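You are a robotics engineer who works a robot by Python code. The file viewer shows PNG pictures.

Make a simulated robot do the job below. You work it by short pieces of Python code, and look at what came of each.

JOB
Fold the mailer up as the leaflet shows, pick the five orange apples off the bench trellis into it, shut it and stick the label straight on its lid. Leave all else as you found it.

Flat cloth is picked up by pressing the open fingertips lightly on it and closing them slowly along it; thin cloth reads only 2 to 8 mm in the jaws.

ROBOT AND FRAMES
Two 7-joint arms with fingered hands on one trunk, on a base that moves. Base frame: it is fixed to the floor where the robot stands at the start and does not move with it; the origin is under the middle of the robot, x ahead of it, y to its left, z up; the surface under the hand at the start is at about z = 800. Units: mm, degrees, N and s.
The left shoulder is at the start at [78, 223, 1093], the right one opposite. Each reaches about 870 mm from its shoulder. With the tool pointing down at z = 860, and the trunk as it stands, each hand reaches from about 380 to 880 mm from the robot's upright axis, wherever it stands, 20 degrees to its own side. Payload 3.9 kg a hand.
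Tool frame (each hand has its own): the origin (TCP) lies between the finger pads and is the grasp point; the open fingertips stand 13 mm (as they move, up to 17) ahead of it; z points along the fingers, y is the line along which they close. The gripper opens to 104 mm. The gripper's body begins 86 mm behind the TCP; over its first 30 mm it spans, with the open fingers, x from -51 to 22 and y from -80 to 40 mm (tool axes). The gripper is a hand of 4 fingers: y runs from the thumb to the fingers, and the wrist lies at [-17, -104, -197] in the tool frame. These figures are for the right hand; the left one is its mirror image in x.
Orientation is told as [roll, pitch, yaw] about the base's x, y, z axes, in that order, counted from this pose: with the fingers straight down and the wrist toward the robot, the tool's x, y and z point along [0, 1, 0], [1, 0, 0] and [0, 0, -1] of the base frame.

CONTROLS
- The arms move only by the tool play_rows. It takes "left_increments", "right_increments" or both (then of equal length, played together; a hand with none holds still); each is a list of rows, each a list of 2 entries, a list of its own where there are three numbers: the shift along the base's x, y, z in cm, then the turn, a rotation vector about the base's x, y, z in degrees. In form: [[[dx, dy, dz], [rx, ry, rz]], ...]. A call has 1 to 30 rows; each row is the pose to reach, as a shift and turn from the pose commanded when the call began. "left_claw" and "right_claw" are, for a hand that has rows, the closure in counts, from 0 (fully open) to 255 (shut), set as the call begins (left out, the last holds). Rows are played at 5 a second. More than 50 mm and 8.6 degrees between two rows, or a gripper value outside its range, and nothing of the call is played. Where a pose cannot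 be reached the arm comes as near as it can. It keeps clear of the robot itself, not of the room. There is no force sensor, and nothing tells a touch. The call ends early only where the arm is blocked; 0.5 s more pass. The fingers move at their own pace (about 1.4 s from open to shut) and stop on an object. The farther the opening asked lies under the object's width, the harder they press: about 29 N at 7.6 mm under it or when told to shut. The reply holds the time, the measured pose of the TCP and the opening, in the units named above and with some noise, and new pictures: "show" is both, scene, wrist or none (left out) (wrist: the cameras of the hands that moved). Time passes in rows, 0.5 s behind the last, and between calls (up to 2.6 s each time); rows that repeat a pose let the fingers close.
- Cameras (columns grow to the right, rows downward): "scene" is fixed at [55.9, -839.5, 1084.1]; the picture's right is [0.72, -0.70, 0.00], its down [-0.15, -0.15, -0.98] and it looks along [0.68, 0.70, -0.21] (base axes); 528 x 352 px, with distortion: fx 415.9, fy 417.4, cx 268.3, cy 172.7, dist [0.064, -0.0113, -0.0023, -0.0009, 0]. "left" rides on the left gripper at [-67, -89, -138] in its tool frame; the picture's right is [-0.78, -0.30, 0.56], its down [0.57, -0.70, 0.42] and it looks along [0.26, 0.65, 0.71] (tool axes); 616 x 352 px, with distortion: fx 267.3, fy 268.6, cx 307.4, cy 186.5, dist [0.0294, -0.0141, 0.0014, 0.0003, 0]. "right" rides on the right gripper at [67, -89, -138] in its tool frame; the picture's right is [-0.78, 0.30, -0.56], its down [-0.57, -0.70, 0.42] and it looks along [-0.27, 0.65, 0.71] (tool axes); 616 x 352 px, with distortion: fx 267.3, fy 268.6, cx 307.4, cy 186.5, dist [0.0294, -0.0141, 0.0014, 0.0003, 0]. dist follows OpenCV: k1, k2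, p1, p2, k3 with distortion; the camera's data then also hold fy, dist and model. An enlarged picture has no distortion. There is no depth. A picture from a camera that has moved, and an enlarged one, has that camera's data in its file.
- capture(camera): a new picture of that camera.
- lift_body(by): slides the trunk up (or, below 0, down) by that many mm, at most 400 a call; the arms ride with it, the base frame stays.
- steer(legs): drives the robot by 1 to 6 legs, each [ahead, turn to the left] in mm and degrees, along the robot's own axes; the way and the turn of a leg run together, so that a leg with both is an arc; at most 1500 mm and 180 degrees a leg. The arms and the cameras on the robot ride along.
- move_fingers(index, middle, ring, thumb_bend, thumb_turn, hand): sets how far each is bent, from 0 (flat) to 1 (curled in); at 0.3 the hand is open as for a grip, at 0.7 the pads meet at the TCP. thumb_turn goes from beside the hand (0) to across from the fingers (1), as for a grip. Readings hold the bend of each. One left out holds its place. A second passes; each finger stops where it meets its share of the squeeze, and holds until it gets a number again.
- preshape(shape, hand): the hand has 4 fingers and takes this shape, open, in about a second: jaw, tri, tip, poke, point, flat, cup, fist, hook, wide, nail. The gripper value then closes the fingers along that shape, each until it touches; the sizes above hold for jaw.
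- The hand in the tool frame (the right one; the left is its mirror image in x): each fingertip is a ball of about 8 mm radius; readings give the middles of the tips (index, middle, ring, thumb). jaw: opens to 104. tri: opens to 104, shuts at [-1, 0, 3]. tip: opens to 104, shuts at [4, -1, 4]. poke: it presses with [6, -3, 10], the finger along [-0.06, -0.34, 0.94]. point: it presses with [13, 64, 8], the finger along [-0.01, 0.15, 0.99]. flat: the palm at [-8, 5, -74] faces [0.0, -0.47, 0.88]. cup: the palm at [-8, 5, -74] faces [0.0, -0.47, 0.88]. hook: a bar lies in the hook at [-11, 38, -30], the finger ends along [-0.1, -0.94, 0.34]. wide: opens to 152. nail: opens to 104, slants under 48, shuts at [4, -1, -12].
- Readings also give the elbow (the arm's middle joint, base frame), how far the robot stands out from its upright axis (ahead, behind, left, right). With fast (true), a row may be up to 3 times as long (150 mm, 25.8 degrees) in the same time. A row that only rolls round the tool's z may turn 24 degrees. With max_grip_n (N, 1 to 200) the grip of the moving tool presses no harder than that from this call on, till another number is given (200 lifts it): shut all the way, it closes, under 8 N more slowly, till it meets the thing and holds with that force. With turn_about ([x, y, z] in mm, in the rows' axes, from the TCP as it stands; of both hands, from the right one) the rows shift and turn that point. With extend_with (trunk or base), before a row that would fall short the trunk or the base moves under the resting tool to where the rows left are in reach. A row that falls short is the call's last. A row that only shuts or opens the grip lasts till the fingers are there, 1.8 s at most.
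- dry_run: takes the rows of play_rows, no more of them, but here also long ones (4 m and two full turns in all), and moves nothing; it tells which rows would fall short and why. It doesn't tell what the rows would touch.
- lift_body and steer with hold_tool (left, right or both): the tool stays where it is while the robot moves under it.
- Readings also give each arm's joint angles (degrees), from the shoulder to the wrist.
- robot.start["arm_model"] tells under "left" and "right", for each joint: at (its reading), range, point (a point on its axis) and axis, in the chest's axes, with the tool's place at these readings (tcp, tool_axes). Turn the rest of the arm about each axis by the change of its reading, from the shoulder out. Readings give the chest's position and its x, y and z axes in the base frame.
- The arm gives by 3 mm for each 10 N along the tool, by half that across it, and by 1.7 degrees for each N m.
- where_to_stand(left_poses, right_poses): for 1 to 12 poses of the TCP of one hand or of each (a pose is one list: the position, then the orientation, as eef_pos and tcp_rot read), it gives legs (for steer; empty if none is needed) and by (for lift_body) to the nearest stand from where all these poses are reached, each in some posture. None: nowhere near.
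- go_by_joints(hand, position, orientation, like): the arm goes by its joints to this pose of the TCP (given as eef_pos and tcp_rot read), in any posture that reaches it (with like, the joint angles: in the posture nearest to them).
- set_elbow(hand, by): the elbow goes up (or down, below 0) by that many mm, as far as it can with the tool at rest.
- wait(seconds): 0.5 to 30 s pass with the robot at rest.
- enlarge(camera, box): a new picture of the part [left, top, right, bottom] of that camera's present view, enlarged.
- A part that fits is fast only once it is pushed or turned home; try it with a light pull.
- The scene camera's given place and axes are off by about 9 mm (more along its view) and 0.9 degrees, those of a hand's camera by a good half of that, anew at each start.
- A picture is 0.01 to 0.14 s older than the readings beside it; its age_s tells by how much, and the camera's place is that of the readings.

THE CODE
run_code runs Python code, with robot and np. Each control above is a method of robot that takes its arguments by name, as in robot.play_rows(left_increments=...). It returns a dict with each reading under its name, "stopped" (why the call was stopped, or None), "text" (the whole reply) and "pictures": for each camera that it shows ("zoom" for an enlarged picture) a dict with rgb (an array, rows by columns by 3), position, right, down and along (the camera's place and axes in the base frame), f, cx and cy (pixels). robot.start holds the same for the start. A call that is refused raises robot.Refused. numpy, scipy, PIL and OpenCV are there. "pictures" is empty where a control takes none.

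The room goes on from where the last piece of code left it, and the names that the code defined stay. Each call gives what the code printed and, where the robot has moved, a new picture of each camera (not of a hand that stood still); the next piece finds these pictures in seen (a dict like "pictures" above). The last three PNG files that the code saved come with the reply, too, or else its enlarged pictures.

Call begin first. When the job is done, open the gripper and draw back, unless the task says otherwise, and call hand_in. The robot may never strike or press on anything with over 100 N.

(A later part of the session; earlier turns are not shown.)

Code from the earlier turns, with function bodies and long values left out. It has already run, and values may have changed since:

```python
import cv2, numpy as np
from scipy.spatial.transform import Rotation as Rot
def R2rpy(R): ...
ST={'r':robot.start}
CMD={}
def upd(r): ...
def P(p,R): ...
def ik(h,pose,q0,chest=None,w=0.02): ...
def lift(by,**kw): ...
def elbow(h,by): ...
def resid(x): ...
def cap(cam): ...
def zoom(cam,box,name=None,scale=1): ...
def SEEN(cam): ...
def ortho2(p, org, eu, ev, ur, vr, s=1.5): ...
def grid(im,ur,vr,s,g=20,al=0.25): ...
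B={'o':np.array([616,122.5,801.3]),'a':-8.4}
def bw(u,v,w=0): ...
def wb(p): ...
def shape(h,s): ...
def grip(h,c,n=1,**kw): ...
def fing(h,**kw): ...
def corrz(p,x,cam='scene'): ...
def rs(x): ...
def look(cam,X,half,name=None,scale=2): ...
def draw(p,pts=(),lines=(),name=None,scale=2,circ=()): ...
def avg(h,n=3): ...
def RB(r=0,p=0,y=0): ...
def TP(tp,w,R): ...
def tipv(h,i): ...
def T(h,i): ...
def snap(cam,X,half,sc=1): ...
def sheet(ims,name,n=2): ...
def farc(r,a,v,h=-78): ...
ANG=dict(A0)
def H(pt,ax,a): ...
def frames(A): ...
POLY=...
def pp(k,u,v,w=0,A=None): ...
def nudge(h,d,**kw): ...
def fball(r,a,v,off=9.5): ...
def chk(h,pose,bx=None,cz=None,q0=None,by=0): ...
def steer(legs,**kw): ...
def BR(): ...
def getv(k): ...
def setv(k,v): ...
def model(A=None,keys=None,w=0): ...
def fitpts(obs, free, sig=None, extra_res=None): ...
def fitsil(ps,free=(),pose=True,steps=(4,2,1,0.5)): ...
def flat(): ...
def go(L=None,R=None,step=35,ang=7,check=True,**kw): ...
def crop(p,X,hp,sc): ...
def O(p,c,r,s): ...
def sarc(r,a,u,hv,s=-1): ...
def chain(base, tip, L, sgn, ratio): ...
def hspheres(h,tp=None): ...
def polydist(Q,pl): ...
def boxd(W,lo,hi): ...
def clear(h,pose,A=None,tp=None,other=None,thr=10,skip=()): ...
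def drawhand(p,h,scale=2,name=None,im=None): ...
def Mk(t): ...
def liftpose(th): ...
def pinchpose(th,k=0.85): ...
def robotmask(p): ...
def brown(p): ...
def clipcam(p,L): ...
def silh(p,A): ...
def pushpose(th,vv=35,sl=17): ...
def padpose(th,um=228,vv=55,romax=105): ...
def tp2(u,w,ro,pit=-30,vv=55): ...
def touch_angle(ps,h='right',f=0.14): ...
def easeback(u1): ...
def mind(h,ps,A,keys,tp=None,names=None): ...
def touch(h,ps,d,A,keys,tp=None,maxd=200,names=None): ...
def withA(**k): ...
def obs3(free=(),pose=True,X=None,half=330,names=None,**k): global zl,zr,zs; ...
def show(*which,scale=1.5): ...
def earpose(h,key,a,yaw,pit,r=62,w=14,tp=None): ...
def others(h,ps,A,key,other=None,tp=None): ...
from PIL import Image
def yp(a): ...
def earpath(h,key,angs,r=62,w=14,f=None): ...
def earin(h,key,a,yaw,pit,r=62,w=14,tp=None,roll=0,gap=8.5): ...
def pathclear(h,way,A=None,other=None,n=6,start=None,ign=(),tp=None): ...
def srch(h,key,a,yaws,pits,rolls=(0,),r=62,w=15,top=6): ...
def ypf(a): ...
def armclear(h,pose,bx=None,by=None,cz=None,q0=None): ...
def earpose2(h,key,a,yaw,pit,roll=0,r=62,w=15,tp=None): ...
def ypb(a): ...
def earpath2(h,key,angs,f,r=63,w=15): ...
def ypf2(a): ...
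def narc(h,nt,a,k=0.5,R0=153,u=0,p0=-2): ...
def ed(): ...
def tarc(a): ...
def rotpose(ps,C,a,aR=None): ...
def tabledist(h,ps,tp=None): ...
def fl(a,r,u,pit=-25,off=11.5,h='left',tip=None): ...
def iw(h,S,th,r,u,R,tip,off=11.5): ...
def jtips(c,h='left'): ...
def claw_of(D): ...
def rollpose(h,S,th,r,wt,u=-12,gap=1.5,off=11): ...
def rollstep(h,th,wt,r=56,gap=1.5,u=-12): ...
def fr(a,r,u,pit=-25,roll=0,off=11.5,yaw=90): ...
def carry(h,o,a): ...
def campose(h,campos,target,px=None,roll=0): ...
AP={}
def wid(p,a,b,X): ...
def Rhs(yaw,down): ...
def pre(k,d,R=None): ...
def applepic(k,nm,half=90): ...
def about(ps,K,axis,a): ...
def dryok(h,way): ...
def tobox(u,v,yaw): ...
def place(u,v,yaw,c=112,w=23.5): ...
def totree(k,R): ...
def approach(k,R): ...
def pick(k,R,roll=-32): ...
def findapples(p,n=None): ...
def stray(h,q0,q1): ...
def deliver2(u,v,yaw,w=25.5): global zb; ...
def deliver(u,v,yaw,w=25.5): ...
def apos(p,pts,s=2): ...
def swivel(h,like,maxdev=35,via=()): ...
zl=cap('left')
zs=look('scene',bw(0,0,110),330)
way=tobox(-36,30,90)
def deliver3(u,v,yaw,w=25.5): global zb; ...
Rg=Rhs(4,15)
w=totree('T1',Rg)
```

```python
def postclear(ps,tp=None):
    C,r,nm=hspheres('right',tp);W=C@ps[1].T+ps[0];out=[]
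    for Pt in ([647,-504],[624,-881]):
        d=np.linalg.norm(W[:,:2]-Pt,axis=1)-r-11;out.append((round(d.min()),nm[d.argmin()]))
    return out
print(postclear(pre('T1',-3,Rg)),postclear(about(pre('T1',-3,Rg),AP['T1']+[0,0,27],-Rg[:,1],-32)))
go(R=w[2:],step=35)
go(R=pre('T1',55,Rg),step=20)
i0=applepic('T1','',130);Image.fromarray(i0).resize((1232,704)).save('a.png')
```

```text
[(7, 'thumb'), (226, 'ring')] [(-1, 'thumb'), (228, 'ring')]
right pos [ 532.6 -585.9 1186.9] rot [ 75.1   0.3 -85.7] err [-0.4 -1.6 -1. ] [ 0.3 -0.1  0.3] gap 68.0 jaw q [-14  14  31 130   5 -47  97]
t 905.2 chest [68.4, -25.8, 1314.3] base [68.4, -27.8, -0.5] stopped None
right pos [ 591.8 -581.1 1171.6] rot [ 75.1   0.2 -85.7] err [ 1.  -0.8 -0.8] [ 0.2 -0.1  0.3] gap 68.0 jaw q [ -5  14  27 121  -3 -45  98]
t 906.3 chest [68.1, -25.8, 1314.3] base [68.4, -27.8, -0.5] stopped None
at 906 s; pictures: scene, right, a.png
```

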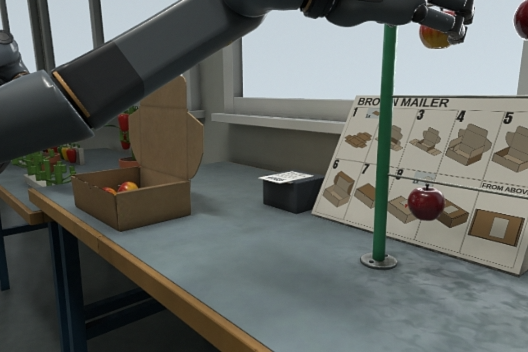

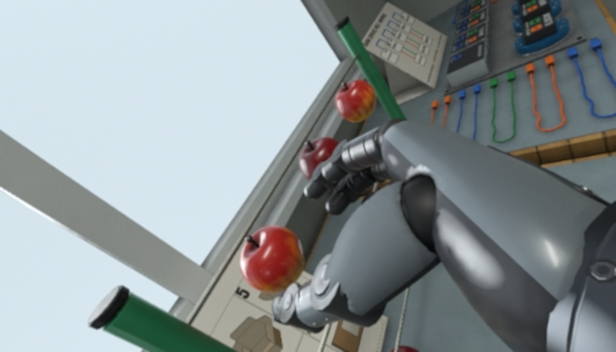

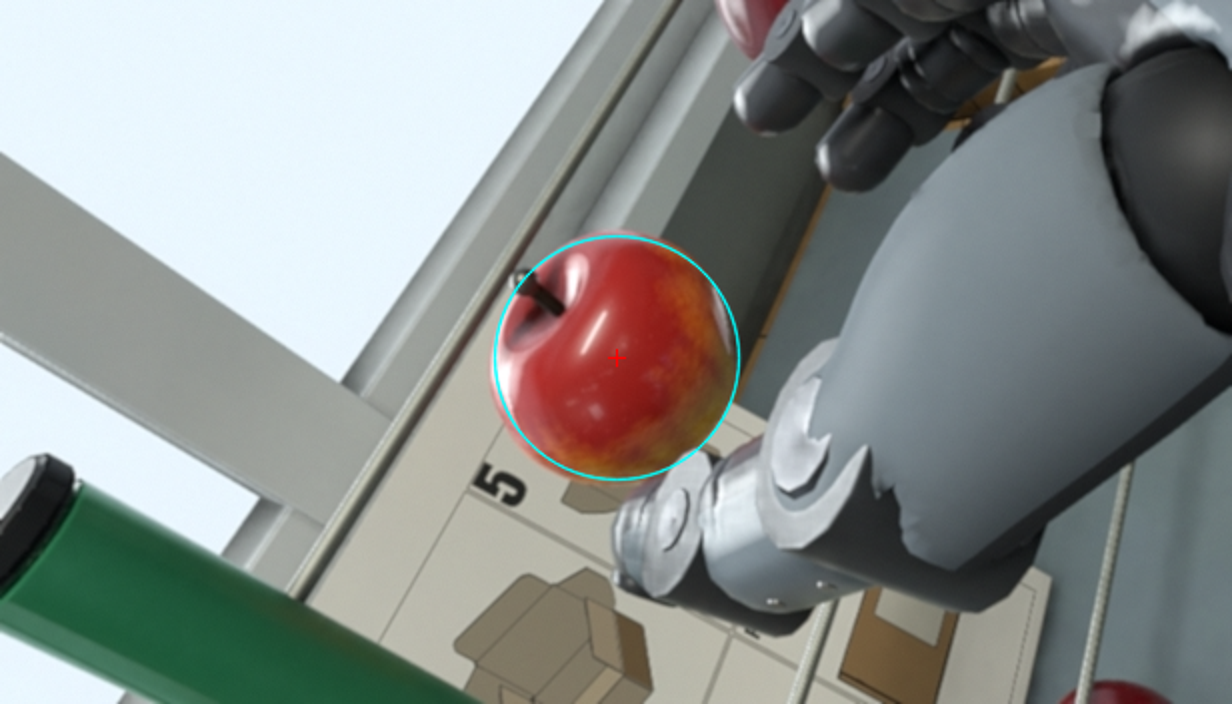

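```python
Rg=Rhs(10,15)
tpc=np.array([[9.5,30,4],[-11,29,4],[-32,23,0],[0,-30,3.]])
print(postclear(pre('T1',-3,Rg)),postclear(about(pre('T1',-3,Rg),AP['T1']+[0,0,27],-Rg[:,1],-30),tpc))
C,r,nm=hspheres('right');ps_=pre('T1',-3,Rg);print('T2 clear',(np.linalg.norm(C@ps_[1].T+ps_[0]-AP['T2'],axis=1)-r-26).min())
go(R=pre('T1',50,Rg),step=20,quiet=True)
sheet(pick('T1',Rg,roll=-30),'b.png')
p,R=CMD['right'];go(R=(p+np.array([-60,-8,-5]),R),step=15)
```

```text
[(10, 'thumbtip'), (222, 'ring')] [(10, 'thumb'), (232, 'middle')]
T2 clear 23.615407365575585
right 255 [[9.2, 26.7, 3.7], [-11.0, 27.7, 4.4], [-31.0, 22.1, 0.3], [-1.3, -30.5, 3.3]] [0.55, 0.55, 0.6, 0.56, 1.0] 40.7 {}
right pos [ 659.8 -574.  1162. ] rot [105.2   0.  -79.9] err [ 0.4 -0.2 -0.6] [ 0.  -0.2  0.1] gap 40.7 jaw q [ 6  5 30 99  5 -4 96]
t 913.7 chest [67.1, -26.1, 1315.1] base [68.4, -27.8, -0.5] stopped None
right pos [ 650.5 -574.2 1149.3] rot [105.2   0.  -79.9] err [ 0.7 -0.4 -0.5] [ 0.  -0.2  0.1] gap 40.7 jaw q [ 4  5 29 99  6 -2 96]
t 915.4 chest [67.2, -26.1, 1315.1] base [68.4, -27.8, -0.5] stopped None
[[9.2, 26.7, 3.7], [-11.0, 27.7, 4.4], [-31.0, 22.1, 0.3], [-0.2, -30.7, 2.9]]
right pos [ 591.7 -581.6 1144.7] rot [105.2   0.  -79.9] err [ 1.9  0.2 -0.1] [ 0.  -0.2  0.1] gap 40.7 jaw q [ -7   6  28 106   9  -1  99]
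t 916.7 chest [66.8, -26.3, 1315.1] base [68.4, -27.8, -0.6] stopped None
at 917 s; pictures: scene, right, b.png
```

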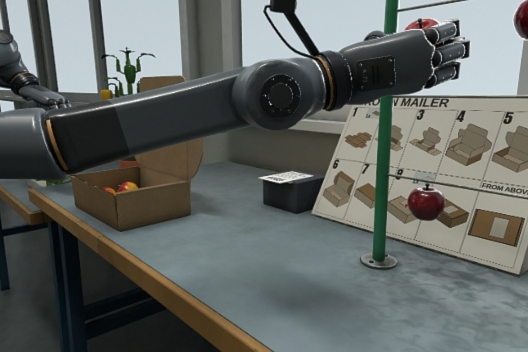

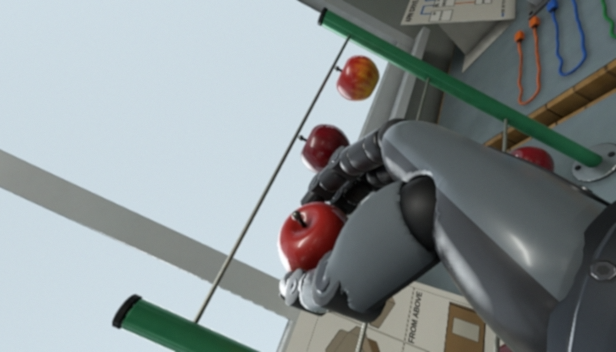

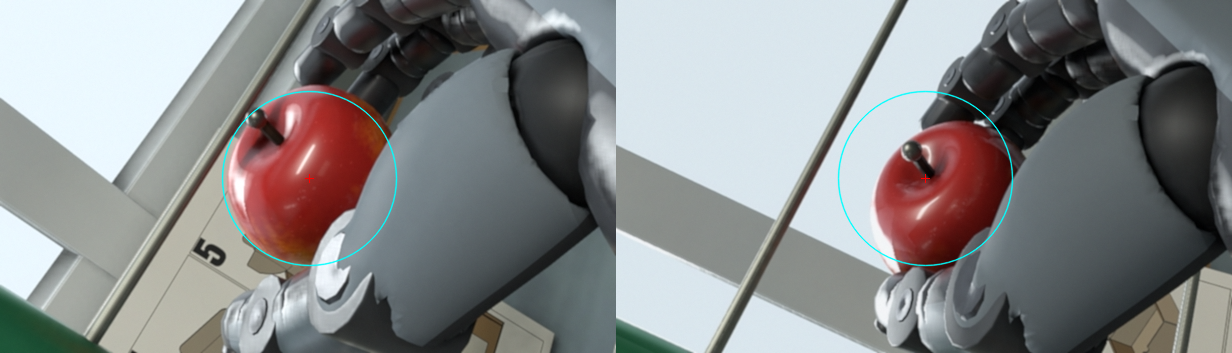

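```python
way=tobox(-36,-14,90)
go(R=way[:2],step=35,ang=7)
print(dryok('right',way[2:]))
go(R=way[2:4],step=35,ang=7)
obs3([],pose=True)
deliver3(-37,-15,90)
```

```text
right pos [ 534.7 -492.2  984.6] rot [ 35.1 -10.2 -54.9] err [-0.3 -1.3 -0.4] [-0.1 -0.2  0.1] gap 40.6 jaw q [-32  41   4 120  -1 -39  92]
t 919.9 chest [67.1, -26.1, 1314.8] base [68.4, -27.7, -0.5] stopped None
ok
right pos [ 499.1 -219.5  924.5] rot [ 0.  -5.  55.3] err [-0.9  0.5 -0.5] [0.  0.  0.3] gap 40.5 jaw q [ 27  85 -67 129  54 -19   6]
t 923.9 chest [67.4, -26.0, 1314.9] base [68.4, -27.7, -0.5] stopped None
{'x': 501.6, 'y': 68.5, 'a': -1.7}
  -> [ -37. -130.  135.] {}
  -> [-37. -55. 125.] {}
  -> [-37. -15. 105.] {}
  -> [-37. -15.  26.] {}
right pos [463.6  52.5 826.9] rot [ 0.3 -0.1 88.5] err [-0.6 -2.1 -0.1] [0.1 0.3 0.2] gap 39.6 jaw q [ 45  33 -85 101  55 -37 -10]
t 929.0 chest [66.6, -25.9, 1315.5] base [68.4, -27.7, -0.5] stopped None
right 112 [[10.3, 36.2, 3.7], [-11.3, 37.3, 3.6], [-32.9, 37.4, 0.1], [0.2, -39.0, 2.8]] [0.48, 0.48, 0.48, 0.48, 0.99] 57.1 {}
right pos [498.  -43.4 949.9] rot [ 0.1  0.1 78.4] err [-0.3 -1.9 -1.6] [-0.1  0.1  0.1] gap 57.2 jaw q [ 48  57 -74 124  62 -43  -3]
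t 933.8 chest [66.6, -25.7, 1315.9] base [68.4, -27.7, -0.6] stopped None
at 935 s; pictures: scene, right, a.png
```

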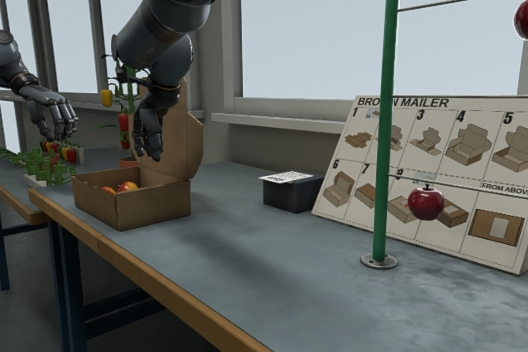

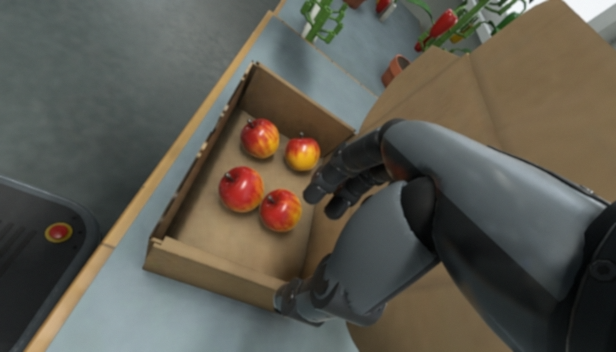

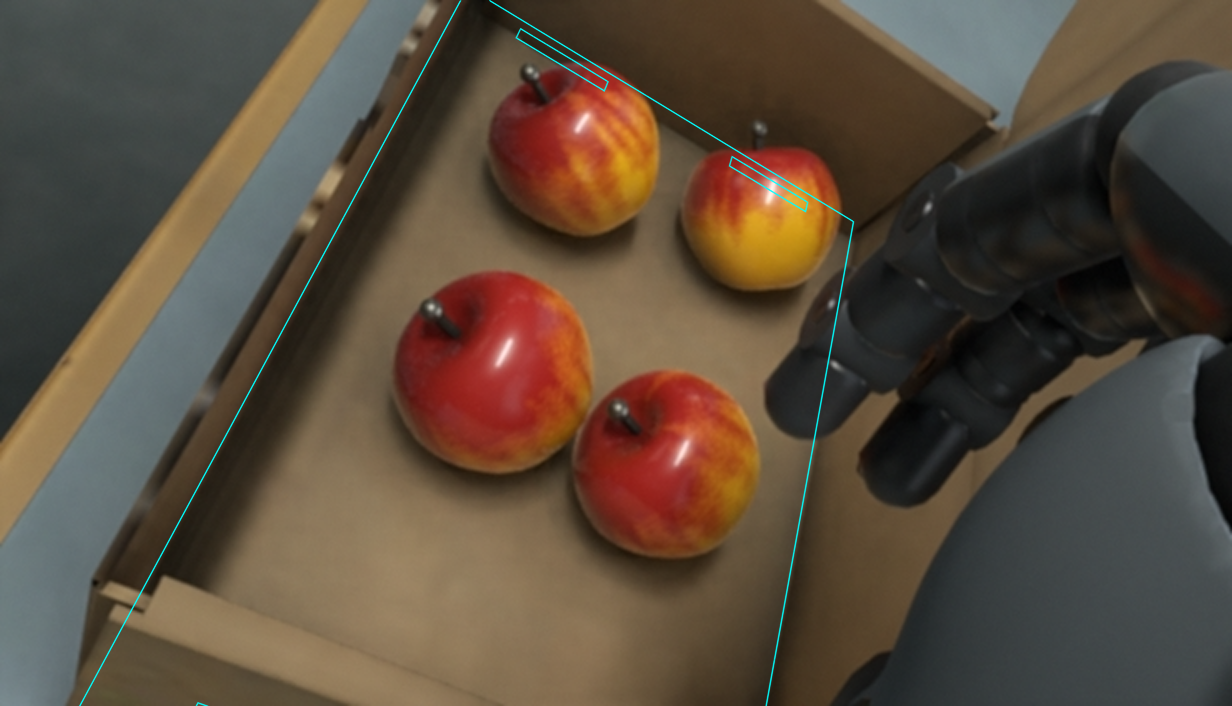

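```python
print(apos(zb,[(574,152),(760,218),(492,372),(666,463)]))
tpo=jtips(90,'right')
for yaw in (-5,-12,-20):
    R_=Rhs(yaw,15);ps_=pre('T3',-3,R_);C,r,nm=hspheres('right',tpo)
    ps2=about(ps_,AP['T3']+[0,0,27],-R_[:,1],-30);C2,r2,_=hspheres('right',tpc)
    print(yaw,postclear(ps_,tpo),postclear(ps2,tpc),'T2',round((np.linalg.norm(C@ps_[1].T+ps_[0]-AP['T2'],axis=1)-r-26).min()),round((np.linalg.norm(C2@ps2[1].T+ps2[0]-AP['T2'],axis=1)-r2-26).min()))
elbow('right',-90)
Rg=Rhs(-14,15)
w=totree('T3',Rg)
go(R=w[:2],step=35,rc=90)
print(ST['r']['right_elbow'],dryok('right',w[2:]+[pre('T3',-3,Rg)]))
go(R=w[2:],step=35)
go(R=pre('T3',55,Rg),step=20)
i0=applepic('T3','',130);Image.fromarray(i0).resize((1232,704)).save('a.png')
```

```text
[array([-32.,  60.,  25.]), array([32., 76., 25.]), array([-31., -23.,  25.]), array([ 22., -25.,  25.])]
-5 [(198, 'cam'), (3, 'middle')] [(189, 'wrist'), (6, 'middle')] T2 27 29
-12 [(177, 'wrist'), (7, 'index')] [(165, 'wrist'), (8, 'middle')] T2 24 24
-20 [(147, 'wrist'), (12, 'indextip')] [(137, 'wrist'), (9, 'middle')] T2 16 19
{} [280.4, -426.0, 1132.7] [26.8, 45.1, -51.2, 122.8, 57.6, -61.4, -13.9]
right pos [ 538.4 -350.9  933.1] rot [ 5.3 -4.6  5.1] err [-1.6 -0.9 -1.9] [0.3 0.4 0.1] gap 68.3 jaw q [-18  54 -11 124  31 -47  30]
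t 939.2 chest [67.3, -27.3, 1314.7] base [68.4, -27.7, -0.6] stopped None
[84.1, -480.9, 1144.6] ok
right pos [ 526.  -782.1 1187.1] rot [  75.4    0.2 -103.7] err [ 1.8 -1.3  1. ] [ 0.1 -0.4  0.3] gap 68.3 jaw q [  6  23  48 100   0 -43  92]
t 943.6 chest [67.2, -27.2, 1314.7] base [68.4, -27.7, -0.5] stopped None
right pos [ 583.2 -798.5 1170.8] rot [  75.4   -0.1 -103.6] err [ 2.8 -3.7  0.2] [-0.2 -0.4  0.4] gap 68.3 jaw q [ 15  24  46  87  -6 -37  93]
t 944.6 chest [68.0, -25.9, 1313.6] base [68.4, -27.7, -0.5] stopped None
at 945 s; pictures: scene, right, a.png
```

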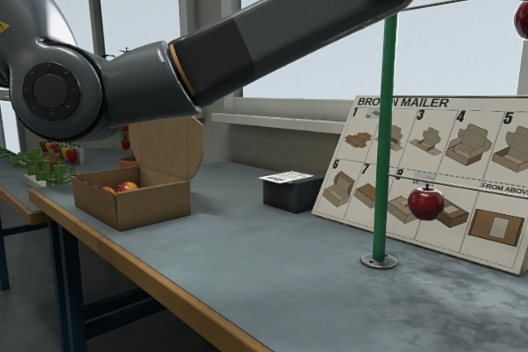

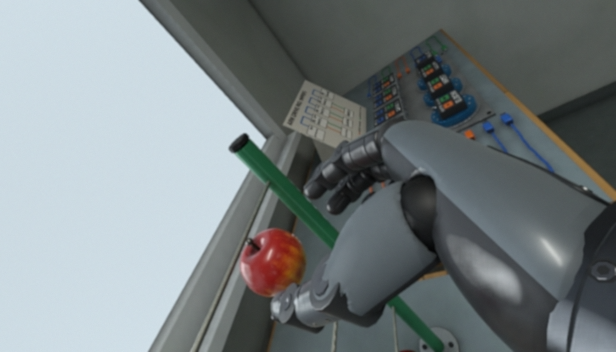

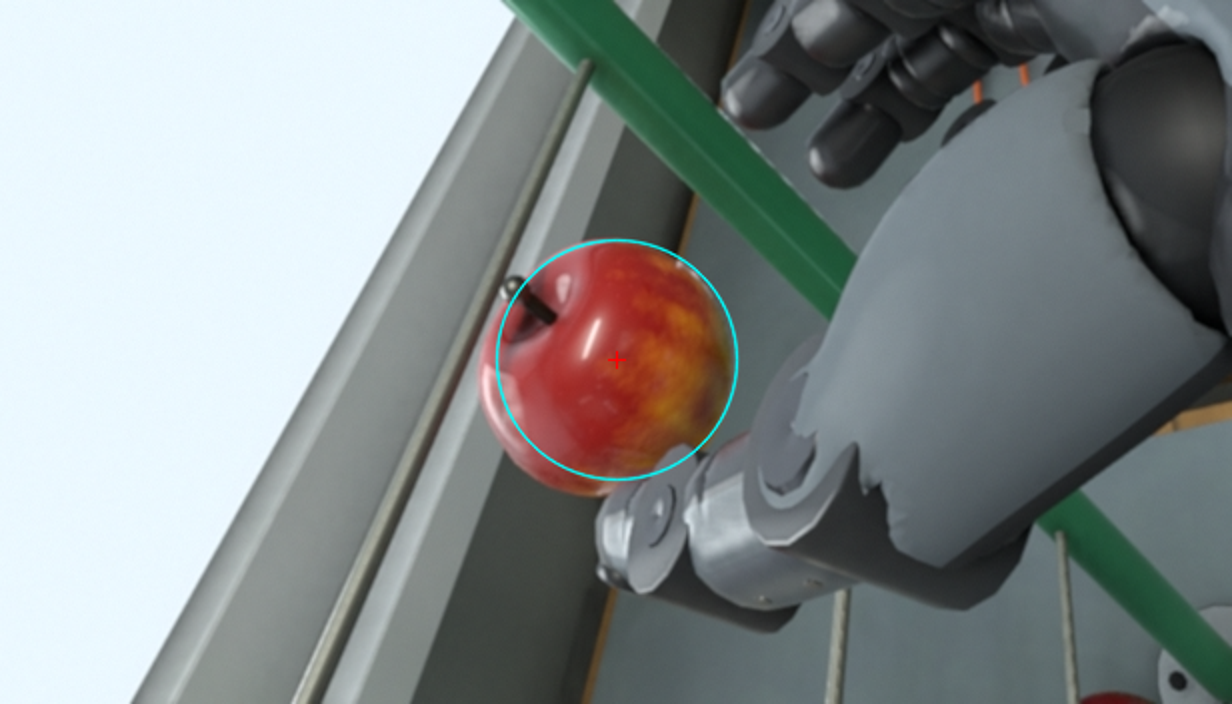

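```python
AP['T3']=AP['T3']+[-1,3.5,0.5]
Rg=Rhs(-16,15)
go(R=pre('T3',45,Rg),step=20)
sheet(pick('T3',Rg,roll=-30),'b.png')
p,R=CMD['right'];go(R=(p+np.array([-70,16,-5]),R),step=15)
```

```text
right pos [ 590.6 -793.2 1168.2] rot [  75.4    0.  -105.7] err [ 1.4 -1.  -0.3] [-0.1 -0.4  0.3] gap 68.3 jaw q [ 18  22  47  85 -12 -37  95]
t 945.4 chest [66.3, -26.9, 1314.2] base [68.4, -27.7, -0.5] stopped None
right 255 [[9.1, 29.2, 3.6], [-11.6, 27.1, 3.8], [-31.1, 20.8, 0.0], [-0.9, -30.7, 3.2]] [0.54, 0.55, 0.6, 0.55, 1.0] 40.9 {}
right pos [ 647.9 -810.4 1161.5] rot [ 105.3    0.1 -105.9] err [ 1.6 -1.8  0.3] [ 0.  -0.3  0.1] gap 39.2 jaw q [ 38  20  66  53 -22  12  97]
t 951.6 chest [66.6, -27.0, 1314.0] base [68.4, -27.7, -0.5] stopped None
right pos [ 636.9 -809.9 1148.5] rot [ 105.3    0.1 -105.8] err [ 0.2 -1.3  0.1] [ 0.  -0.3  0.2] gap 39.2 jaw q [ 36  19  66  54 -21  13  98]
t 953.3 chest [66.6, -26.9, 1314.1] base [68.4, -27.7, -0.5] stopped None
[[9.1, 29.2, 3.6], [-11.0, 25.8, 3.5], [-31.1, 20.8, 0.0], [-0.6, -29.7, 2.9]]
right pos [ 567.5 -792.6 1145.3] rot [ 105.1    0.1 -106. ] err [ 0.8 -0.   1.9] [ 0.1 -0.1 -0. ] gap 39.2 jaw q [ 22  13  60  73 -20   7 108]
t 954.8 chest [66.4, -26.9, 1314.1] base [68.4, -27.7, -0.6] stopped None
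at 955 s; pictures: scene, right, b.png
```

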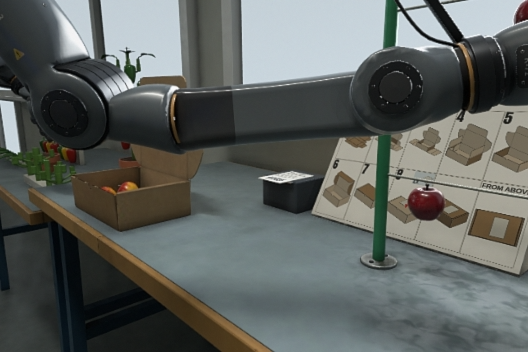

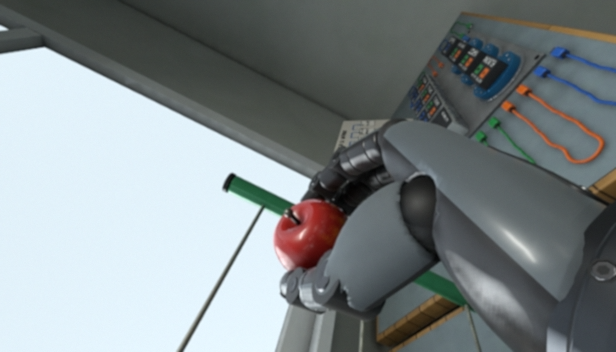

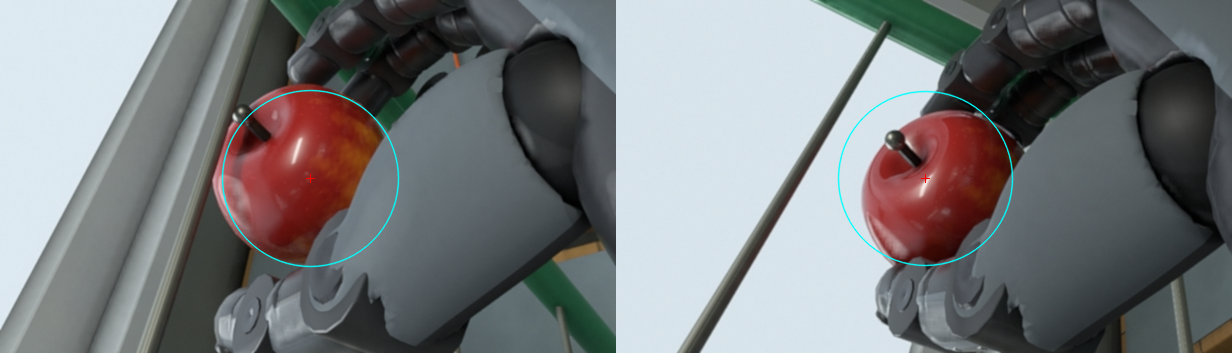

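```python
way=tobox(-4,-70,0)
go(R=way[:2],step=35,ang=7)
wz=[way[2],P([510,-200,935],[0,-3,10]),P(bw(-6,-90,125),RB(0,0,0)),P(bw(-4,-70,105),RB(0,0,0))]
pathclear('right',wz+[P(bw(-4,-70,25.5),RB(0,0,0))])
print(dryok('right',wz+[P(bw(-4,-70,25.5),RB(0,0,0))]))
```

```text
right pos [ 534.9 -595.1  987.2] rot [ 35.4 -10.  -54.9] err [-0.1  1.2  2.2] [ 0.2 -0.3  0.2] gap 38.9 jaw q [-39  72   3 102 -10 -18 133]
t 958.0 chest [67.2, -26.4, 1314.7] base [68.4, -27.7, -0.5] stopped None
  -> [  56. -417.  124.] {}
  -> [  16. -268.  134.] {}
  -> [ -6. -90. 125.] {}
  -> [ -4. -70. 105.] {}
  -> [ -4. -70.  26.] {'TR:ring': 9, 'TR:ringtip': 12, 'IR:ring': 8, 'IR:ringtip': 10, 'EBR:ring': 9, 'EBR:ringtip': 12}
ok
at 958 s; pictures: scene, right
```

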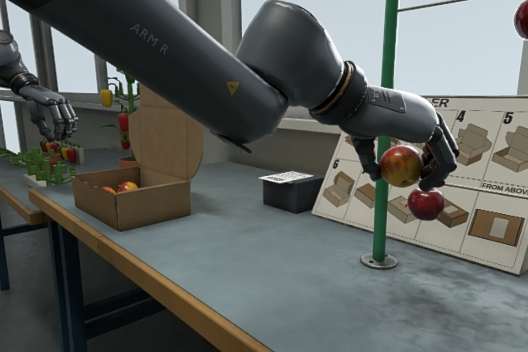

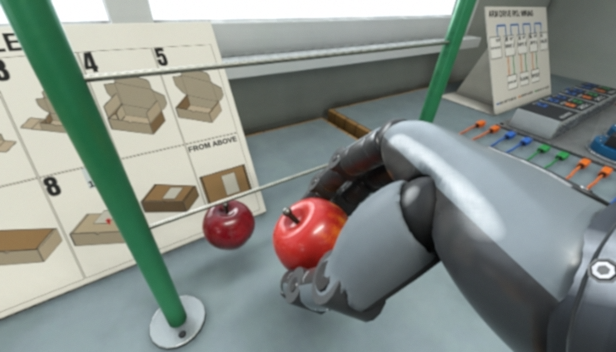

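```python
z=zoom('right',[20,150,220,270],'b.png',2)
go(R=wz[:2],step=35,ang=7)
print(dryok('right',wz[2:]+[P(bw(-4,-70,25.5),RB(0,0,0))]))
go(R=wz[2:],step=35,ang=7)
place(-4,-70,0,w=25.5)
go(R=P(bw(-5,-115,150),RB(0,0,70)),step=30)
upd(robot.wait(seconds=1))
zb=look('right',bw(0,0,25),175)
draw(zb,lines=model(keys=['floor']),name='a.png',scale=2)
```

```text
right pos [ 507.6 -202.7  938.5] rot [-0.1 -2.6 10.3] err [-2.4 -2.7  3.5] [-0.2  0.4  0.3] gap 38.3 jaw q [ 22  75 -68 133   5 -54  79]
t 961.6 chest [67.2, -26.0, 1316.2] base [68.4, -27.7, -0.5] stopped None
ok
right pos [492.6  -5.1 906.9] rot [ 0.   0.3 -1.3] err [-2.9 -3.7  0.4] [0.  0.3 0.4] gap 38.0 jaw q [ 32  30 -78 115   0 -88  90]
t 963.6 chest [67.2, -26.0, 1316.3] base [68.4, -27.7, -0.5] stopped None
right pos [494.4  -1.2 828. ] rot [ 0.   0.3 -1.3] err [-1.1  0.2  1. ] [0.  0.3 0.4] gap 39.1 jaw q [ 30  27 -83 101  -5 -77  94]
t 965.8 chest [67.5, -25.5, 1316.6] base [68.4, -27.7, -0.5] stopped None
right 112 [[10.3, 37.1, 3.7], [-10.5, 37.6, 3.8], [-33.2, 37.1, -0.1], [-0.3, -39.2, 2.7]] [0.48, 0.47, 0.48, 0.47, 1.0] 58.5 {}
right pos [493.8 -47.  951.6] rot [ 0.   0.  68.2] err [ 0.6 -0.7  0.1] [ 0.   0.  -0.1] gap 58.7 jaw q [ 54  61 -85 127  47 -37  21]
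t 971.9 chest [66.8, -26.7, 1314.2] base [68.4, -27.7, -0.5] stopped None
at 973 s; pictures: scene, right, b.png, a.png
```

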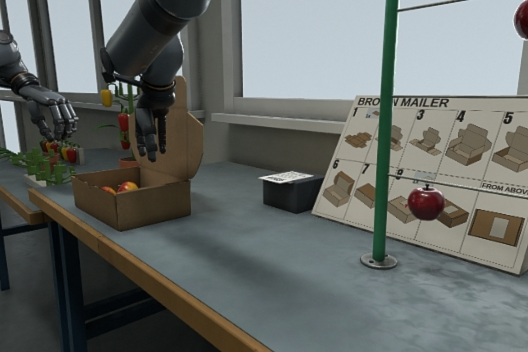

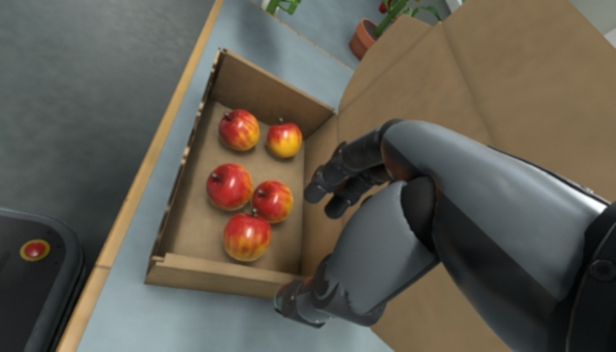

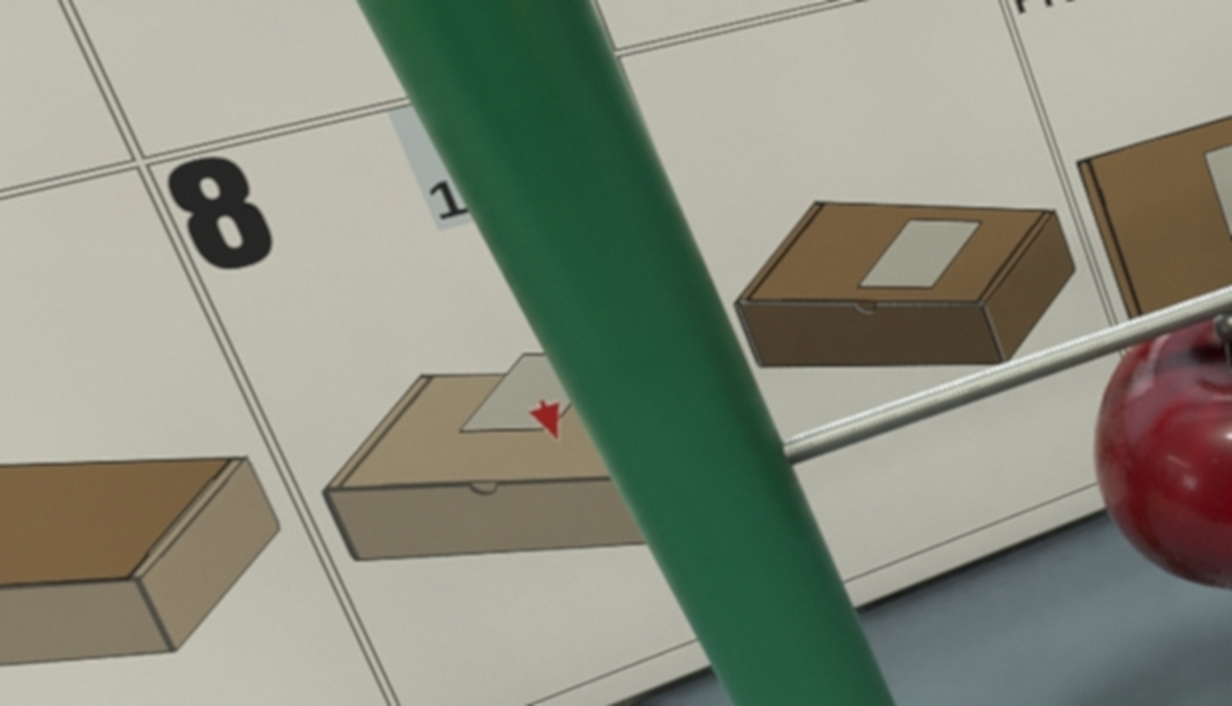

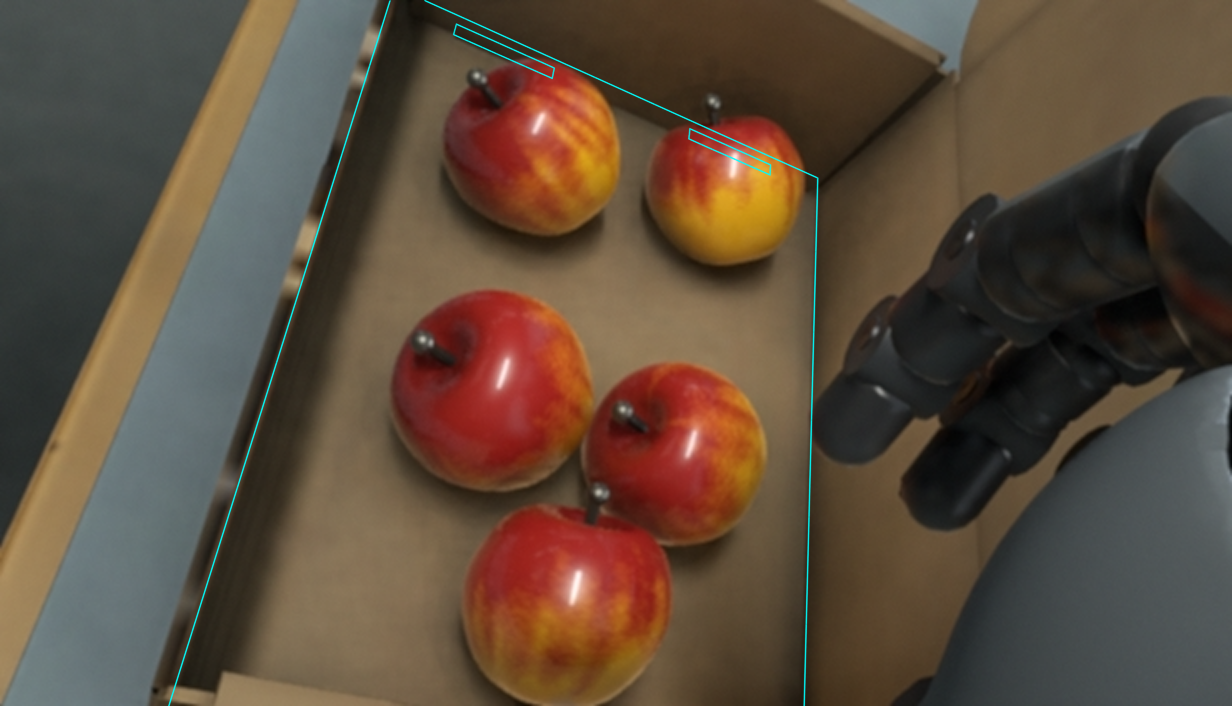

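```python
go(R=P([450,-260,980],[0,-15,60]),step=30,quiet=True)
obs3(['Lid','Tk','DR','DL','Bk'],pose=True);show('s','l','r')
def pins(h,T_,I_,phi):
    D=np.linalg.norm(I_-T_);c=claw_of(np.sqrt(max(D*D-90,100)));tp=jtips(c,h)
    a=tp[0]-tp[3];a/=np.linalg.norm(a);b=(I_-T_)/D
    s=1 if h=='right' else -1
    z0=np.array([0,s,0.]);z0=z0-b*(z0@b);z0/=np.linalg.norm(z0);z0=Rot.from_rotvec(b*np.radians(phi)).apply(z0)
    zt=np.array([0,0,1.]);zt=zt-a*(zt@a);zt/=np.linalg.norm(zt)
    Rb=np.c_[b,z0,np.cross(b,z0)]@np.c_[a,zt,np.cross(a,zt)].T
    R=BR()@Rb;mid=bw(*((T_+I_)/2))
    return (mid-R@((tp[0]+tp[3])/2),R),c,tp
def tuckpose(th,a,r,vT,vI,phi,A0=None,h='right'):
    A=dict(A0 or ANG);A['Tk']=th
    T_=pp('Lid',318-a,vT,8.5,A);I_=pp('Tk',318+r,vI,-11.5,A)
    return (*pins(h,T_,I_,phi),A)
def score(h,ps,A,tp):
    C,r,nm=hspheres(h,tp);Q=(C@ps[1].T+ps[0]-B['o'])@BR();F=frames(A);best=(99,'')
    for k in ('Lid','Tk','DR' if h=='right' else 'DL'):
        d=polydist((Q-F[k][:3,3])@F[k][:3,:3],POLY[k])-r
        bonus=np.array([ (8 if (k=='Lid' and n=='thumbtip') or (k=='Tk' and n=='indextip') else 5 if (k=='Lid' and n=='thumb') or (k=='Tk' and n=='index') or n=='thumbtip' else 0) for n in nm])
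        d=d+bonus;i=d.argmin()
        if d[i]<best[0]: best=(round(float(d[i]),1),k+':'+nm[i])
    return best
import itertools,time
t0=time.time()
for th in (0,30,60,90,112):
    res=[]
    for a,r,vT,dv,phi in itertools.product((14,22,32),(55,),(-98,-85),(0,20,40),(-40,-20,0,20,40)):
        ps_,c,tp,A=tuckpose(th,a,r,vT,vT+dv+5,phi)
        res.append((*score('right',ps_,A,tp),a,vT,dv,phi,c))
    res.sort(reverse=True);print(th,res[:7])
print(time.time()-t0)
```

```text
{'x': 501.6, 'y': 67.5, 'a': -2.0, 'Lid': 3.5, 'Tk': -9.0, 'DR': 4.5, 'DL': 20.8, 'Bk': 85.5}
0 [(2.9, 'Tk:index', 14, -98, 0, -20, 121), (2.7, 'Tk:index', 14, -85, 40, -20, 88), (2.7, 'Tk:index', 14, -98, 40, -20, 88), (1.8, 'Tk:index', 22, -98, 0, -20, 100), (1.3, 'Tk:index', 14, -85, 20, -20, 110), (1.3, 'Tk:index', 14, -98, 20, -20, 110), (1.1, 'Tk:index', 32, -98, 0, -20, 77)]
30 [(5.4, 'Tk:index', 14, -85, 40, -20, 97), (5.4, 'Tk:index', 14, -98, 40, -20, 97), (4.7, 'Tk:index', 14, -98, 0, -20, 133), (4.6, 'Tk:index', 22, -85, 40, -20, 82), (4.6, 'Tk:index', 22, -98, 40, -20, 82), (4.4, 'Tk:index', 14, -85, 20, -20, 122), (4.4, 'Tk:index', 14, -98, 20, -20, 122)]
60 [(8.0, 'Lid:thumbtip', 22, -85, 40, -20, 98), (7.8, 'Tk:indextip', 32, -85, 40, -20, 81), (7.7, 'Tk:index', 14, -85, 40, -20, 113), (6.8, 'DR:thumb', 22, -85, 20, -20, 123), (6.6, 'Tk:index', 32, -85, 20, -20, 101), (6.5, 'DR:thumb', 14, -85, 20, -20, 140), (6.1, 'DR:thumb', 32, -98, 40, -20, 81)]
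90 [(7.6, 'DR:thumb', 32, -85, 40, -20, 110), (7.5, 'Tk:index', 32, -85, 40, -40, 110), (7.4, 'Lid:thumb', 32, -85, 20, -40, 136), (6.9, 'DR:thumb', 22, -85, 40, -20, 123), (6.6, 'DR:thumb', 14, -85, 40, -20, 132), (6.3, 'DR:thumb', 32, -98, 40, -40, 110), (5.7, 'Tk:index', 22, -85, 40, -40, 123)]
112 [(7.9, 'Lid:thumb', 32, -85, 40, -40, 135), (6.4, 'DR:thumb', 32, -85, 40, -20, 135), (5.6, 'Lid:thumb', 22, -85, 40, -40, 141), (5.6, 'DR:thumb', 22, -85, 40, -20, 141), (4.6, 'DR:thumb', 32, -85, 40, 0, 135), (4.3, 'Tk:thumb', 22, -85, 40, 0, 141), (4.2, 'Tk:thumbtip', 14, -85, 40, -20, 143)]
0.6666419506072998
at 975 s; pictures: scene, right, a.png, b.png, c.png
```

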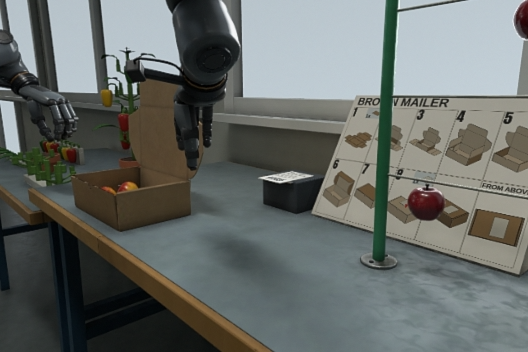

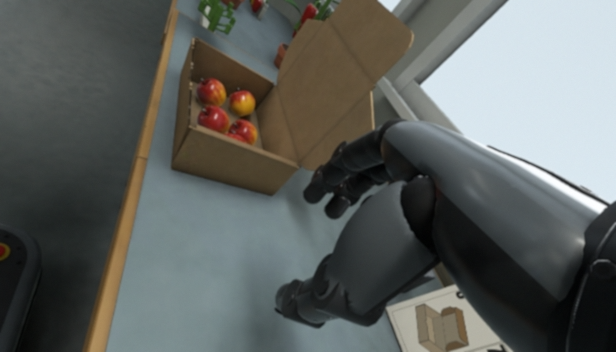

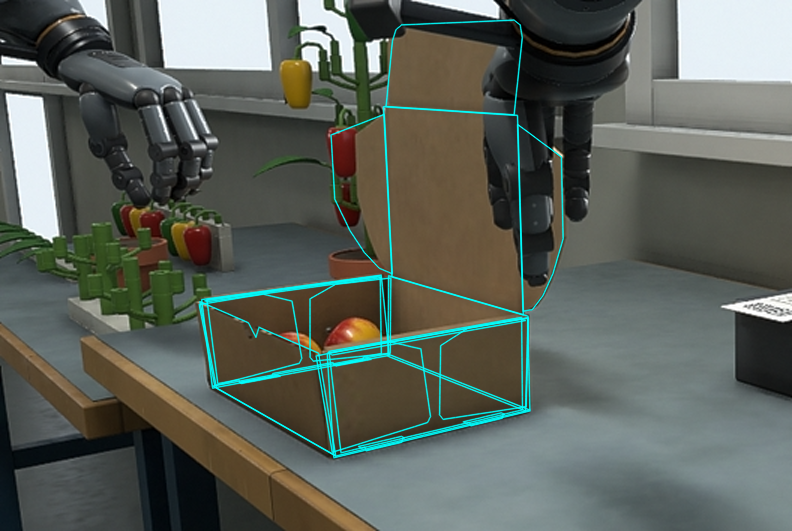

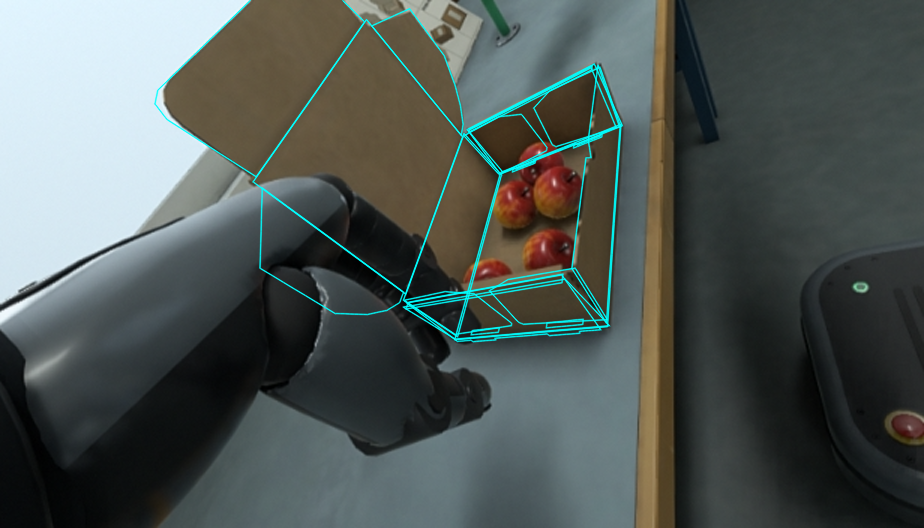

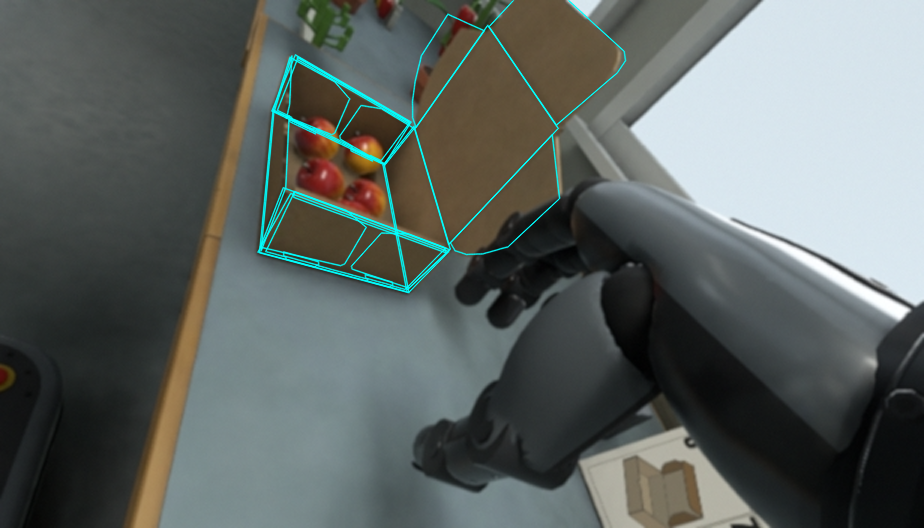

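```python
ANG.update(Tk=-2,DL=0,DR=1,Lid=3.0)
def tuckD(th,a,r,vT,D,phi,A0=None):
    A=dict(A0 or ANG);A['Tk']=th
    T_=pp('Lid',318-a,vT,8.5,A);I_=pp('Tk',318+r,vT,-11.5,A)
    d2=D*D-np.sum((T_-I_)**2);I_[1]+=np.sqrt(max(d2,0))
    return (*pins('right',T_,I_,phi),A,I_[1])
hold=P(bw(-83.5,-85,32),RB(0,0,0));tph=jtips(245)
TK={}
for th in (-2,15,30,45,60,75,90,100,110,120):
    res=[]
    for a,phi in itertools.product((14,18,22,26,30,34,38),range(-45,-4,5)):
        ps_,c,tp,A,vI=tuckD(th,a,56,-88,84,phi)
        res.append((*score('right',ps_,A,tp),a,phi,c,round(vI)))
    res.sort(reverse=True);print(th,res[:4])
print(chk('left',hold),dryok('left',[P(bw(-85,150,140),RB(0,0,-20)),P(bw(-85,-85,125),RB(0,0,0)),hold]))
print(clear('left',hold,tp=jtips(170),thr=10))
```

```text
-2 [(5.2, 'DR:thumb', 14, -10, 90, -46), (4.8, 'Tk:index', 18, -10, 90, -54), (4.3, 'Tk:index', 14, -15, 90, -46), (3.3, 'Tk:index', 26, -10, 89, -88)]
15 [(5.6, 'Tk:index', 22, -10, 90, -59), (5.6, 'Tk:index', 14, -15, 90, -43), (5.4, 'DR:thumb', 18, -10, 90, -50), (5.2, 'DR:thumb', 14, -10, 90, -43)]
30 [(6.7, 'Tk:index', 14, -15, 90, -39), (6.5, 'Tk:index', 18, -15, 90, -45), (5.8, 'Tk:index', 22, -15, 90, -52), (5.5, 'DR:thumb', 14, -10, 90, -39)]
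45 [(7.5, 'DR:thumb', 14, -15, 90, -34), (7.0, 'DR:thumb', 18, -15, 90, -39), (6.5, 'DR:thumb', 22, -15, 90, -45), (6.4, 'Tk:index', 18, -20, 90, -39)]
60 [(8.0, 'Tk:indextip', 14, -15, 90, -30), (7.9, 'Tk:index', 22, -20, 90, -38), (7.6, 'Tk:index', 18, -20, 90, -34), (7.5, 'DR:thumb', 26, -20, 90, -43)]
75 [(8.0, 'Tk:indextip', 26, -20, 90, -35), (8.0, 'Tk:indextip', 26, -25, 90, -35), (8.0, 'Tk:indextip', 22, -20, 90, -31), (8.0, 'Tk:indextip', 18, -15, 90, -28)]
90 [(8.0, 'Tk:indextip', 26, -15, 90, -28), (8.0, 'Tk:indextip', 26, -20, 90, -28), (8.0, 'Tk:indextip', 26, -25, 90, -28), (8.0, 'Tk:indextip', 26, -30, 90, -28)]
100 [(8.0, 'Tk:indextip', 30, -10, 90, -25), (8.0, 'Tk:indextip', 30, -15, 90, -25), (8.0, 'Tk:indextip', 30, -20, 90, -25), (8.0, 'Tk:indextip', 30, -25, 90, -25)]
110 [(8.0, 'Tk:indextip', 30, -10, 90, -21), (8.0, 'Tk:indextip', 30, -15, 90, -21), (8.0, 'Tk:indextip', 30, -20, 90, -21), (8.0, 'Tk:indextip', 30, -25, 90, -21)]
120 [(8.0, 'Tk:indextip', 38, -25, 90, -19), (8.0, 'Tk:indextip', 38, -30, 90, -19), (8.0, 'Tk:indextip', 38, -35, 90, -19), (8.0, 'Tk:indextip', 38, -40, 90, -19)]
q [-39. -10. -43. 108. -46. -50.  31.] e 0 0 elbow [ -12.  112. 1076.] wrist [ 311.    6. 1030.] ok
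{}
at 975 s; pictures: scene
```

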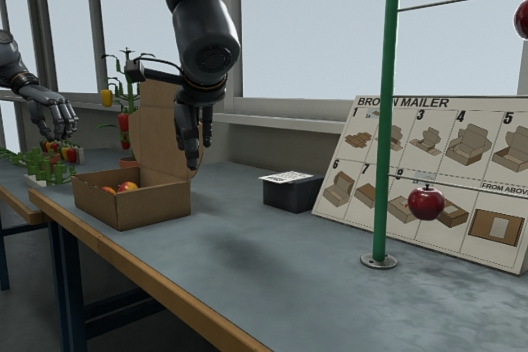

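```python
def tk(th,dT=0,A0=None):
    a=np.interp(th,[-2,15,30,45,60,75,90,100,110,125],[15,16,17,18,21,24,27,30,33,39]);phi=np.interp(th,[-2,15,30,45,60,75,90,125],[-11,-13,-15,-16,-19,-21,-22,-25])
    A=dict(A0 or ANG);A['Tk']=th
    T_=pp('Lid',318-a,-88,8.5+dT,A);I_=pp('Tk',318+56,-88,-11.5,A)
    I_[1]+=np.sqrt(max(84**2-np.sum((T_-I_)**2),0))
    ps_,c,tp=pins('right',T_,I_,phi);return ps_,A
tp90=jtips(90,'right');q=[20,40,0,90,90,-60,-60]
for th in (-14,-2,30,60,90,115):
    ps_,A=tk(th);s=ik('right',ps_,q);q=s[0]
    print(th,ps_[0].round(),R2rpy(ps_[1]).round(),s[0].round(),round(s[1]),{k:v for k,v in clear('right',ps_,A,tp=tp90,other=(hold,jtips(245)),thr=25).items() if k[:3] in('oth','lab','pri')},(ps_[0]+ps_[1]@[-17,-104,-197]).round())
st=tk(-14,7)[0]
ap=[(st[0]+BR()@np.array([0,-130,-10]),st[1]),(st[0]+BR()@np.array([0,-60,0]),st[1]),st]
pathclear('right',ap,tp=tp90,start=ap[0])
grip('left',165,1,max_grip_n=200)
wl=[P(bw(-85,150,145),RB(0,0,-20)),P(bw(-85,-85,125),RB(0,0,0)),hold]
pathclear('left',wl,other=CMD['right'])
print(dryok('right',ap+[tk(t)[0] for t in (0,30,60,90,115)]))
```

```text
-14 [ 602.   -9. 1055.] [ 46. -48.  36.] [ 11.  18. -14. 101. 102. -52. -42.] 0 {} [ 560. -228. 1063.]
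-2 [ 597.   -8. 1058.] [ 35. -54.  45.] [ 10.  17. -13. 103. 103. -53. -52.] 0 {} [ 555. -227. 1065.]
30 [ 580.   -5. 1059.] [-15. -61.  85.] [  4.  14. -12. 109. 102. -54. -80.] 0 {} [ 524. -221. 1062.]
60 [ 565.   -1. 1050.] [-58. -51. 116.] [  -2.   10.  -12.  112.  102.  -56. -109.] 0 {} [ 492. -212. 1044.]
90 [ 556.    4. 1034.] [-81. -35. 125.] [  -8.    6.  -13.  112.  102.  -57. -140.] 0 {} [ 464. -198. 1015.]
115 [ 555.    9. 1017.] [-93. -22. 123.] [ -12.    1.  -13.  110.  102.  -57. -164.] 0 {} [ 442. -181.  984.]
  -> [  99. -207.  243.] {}
  -> [  99. -137.  253.] {'DR:thumbtip': 7}
  -> [ 99. -77. 253.] {'DR:thumbtip': 7, 'Tk:indextip': 11, 'Lid:thumbtip': 7, 'DR:thumb': 12, 'Tk:index': 11}
left 165 [[-9.6, 26.4, 3.9], [11.4, 26.1, 3.4], [31.9, 26.3, -0.5], [-0.5, -27.1, 3.1]] [0.56, 0.56, 0.56, 0.57, 1.0] 34.2 {}
  -> [-85. 150. 145.] {}
  -> [-85. -85. 125.] {}
  -> [-83. -85.  32.] {}
ok
at 976 s; pictures: scene, left
```

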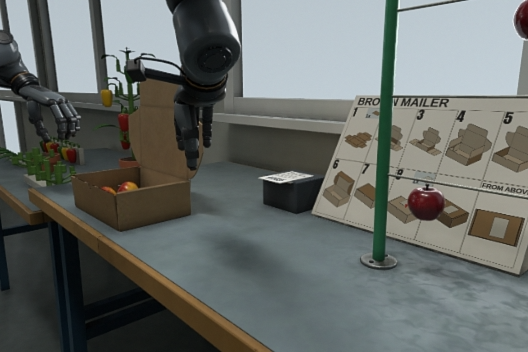

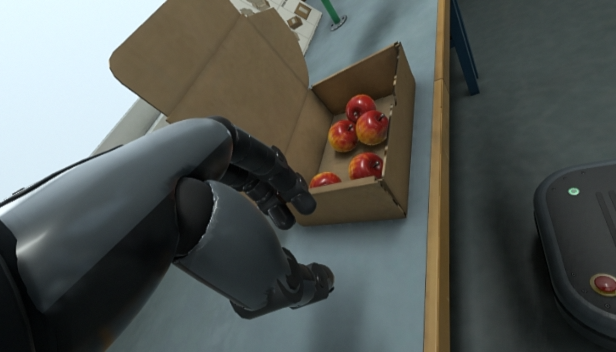

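```python
go(R=[P([480,-300,1020],[10,-25,50]),ap[0]],step=30,rc=90)
go(L=wl[:2],step=30,lc=185)
zl=cap('left');zr=cap('right');zs=look('scene',bw(0,0,110),330)
draw(zl,lines=model(),name='a.png',scale=2);draw(zr,lines=model(),name='b.png',scale=2)
```

```text
right pos [ 593.6 -142.6 1040.2] rot [ 54.6 -46.2  26.9] err [-0.2 -0.2 -4.4] [-0.5 -0.1  0.2] gap 66.9 jaw q [  6  32  -5  96 126 -58 -50]
t 982.1 chest [66.4, -27.0, 1314.6] base [68.4, -27.7, -0.6] stopped None
left pos [414.4 -14.4 927.8] rot [ 0.1  0.2 -2. ] err [0.7 0.1 1.3] [ 0.1  0.2 -0. ] gap 27.4 jaw q [-18  11 -57 125 -35 -80  47]
t 985.9 chest [66.7, -27.1, 1314.7] base [68.4, -27.7, -0.5] stopped None
at 986 s; pictures: scene, right, left, a.png, b.png
```

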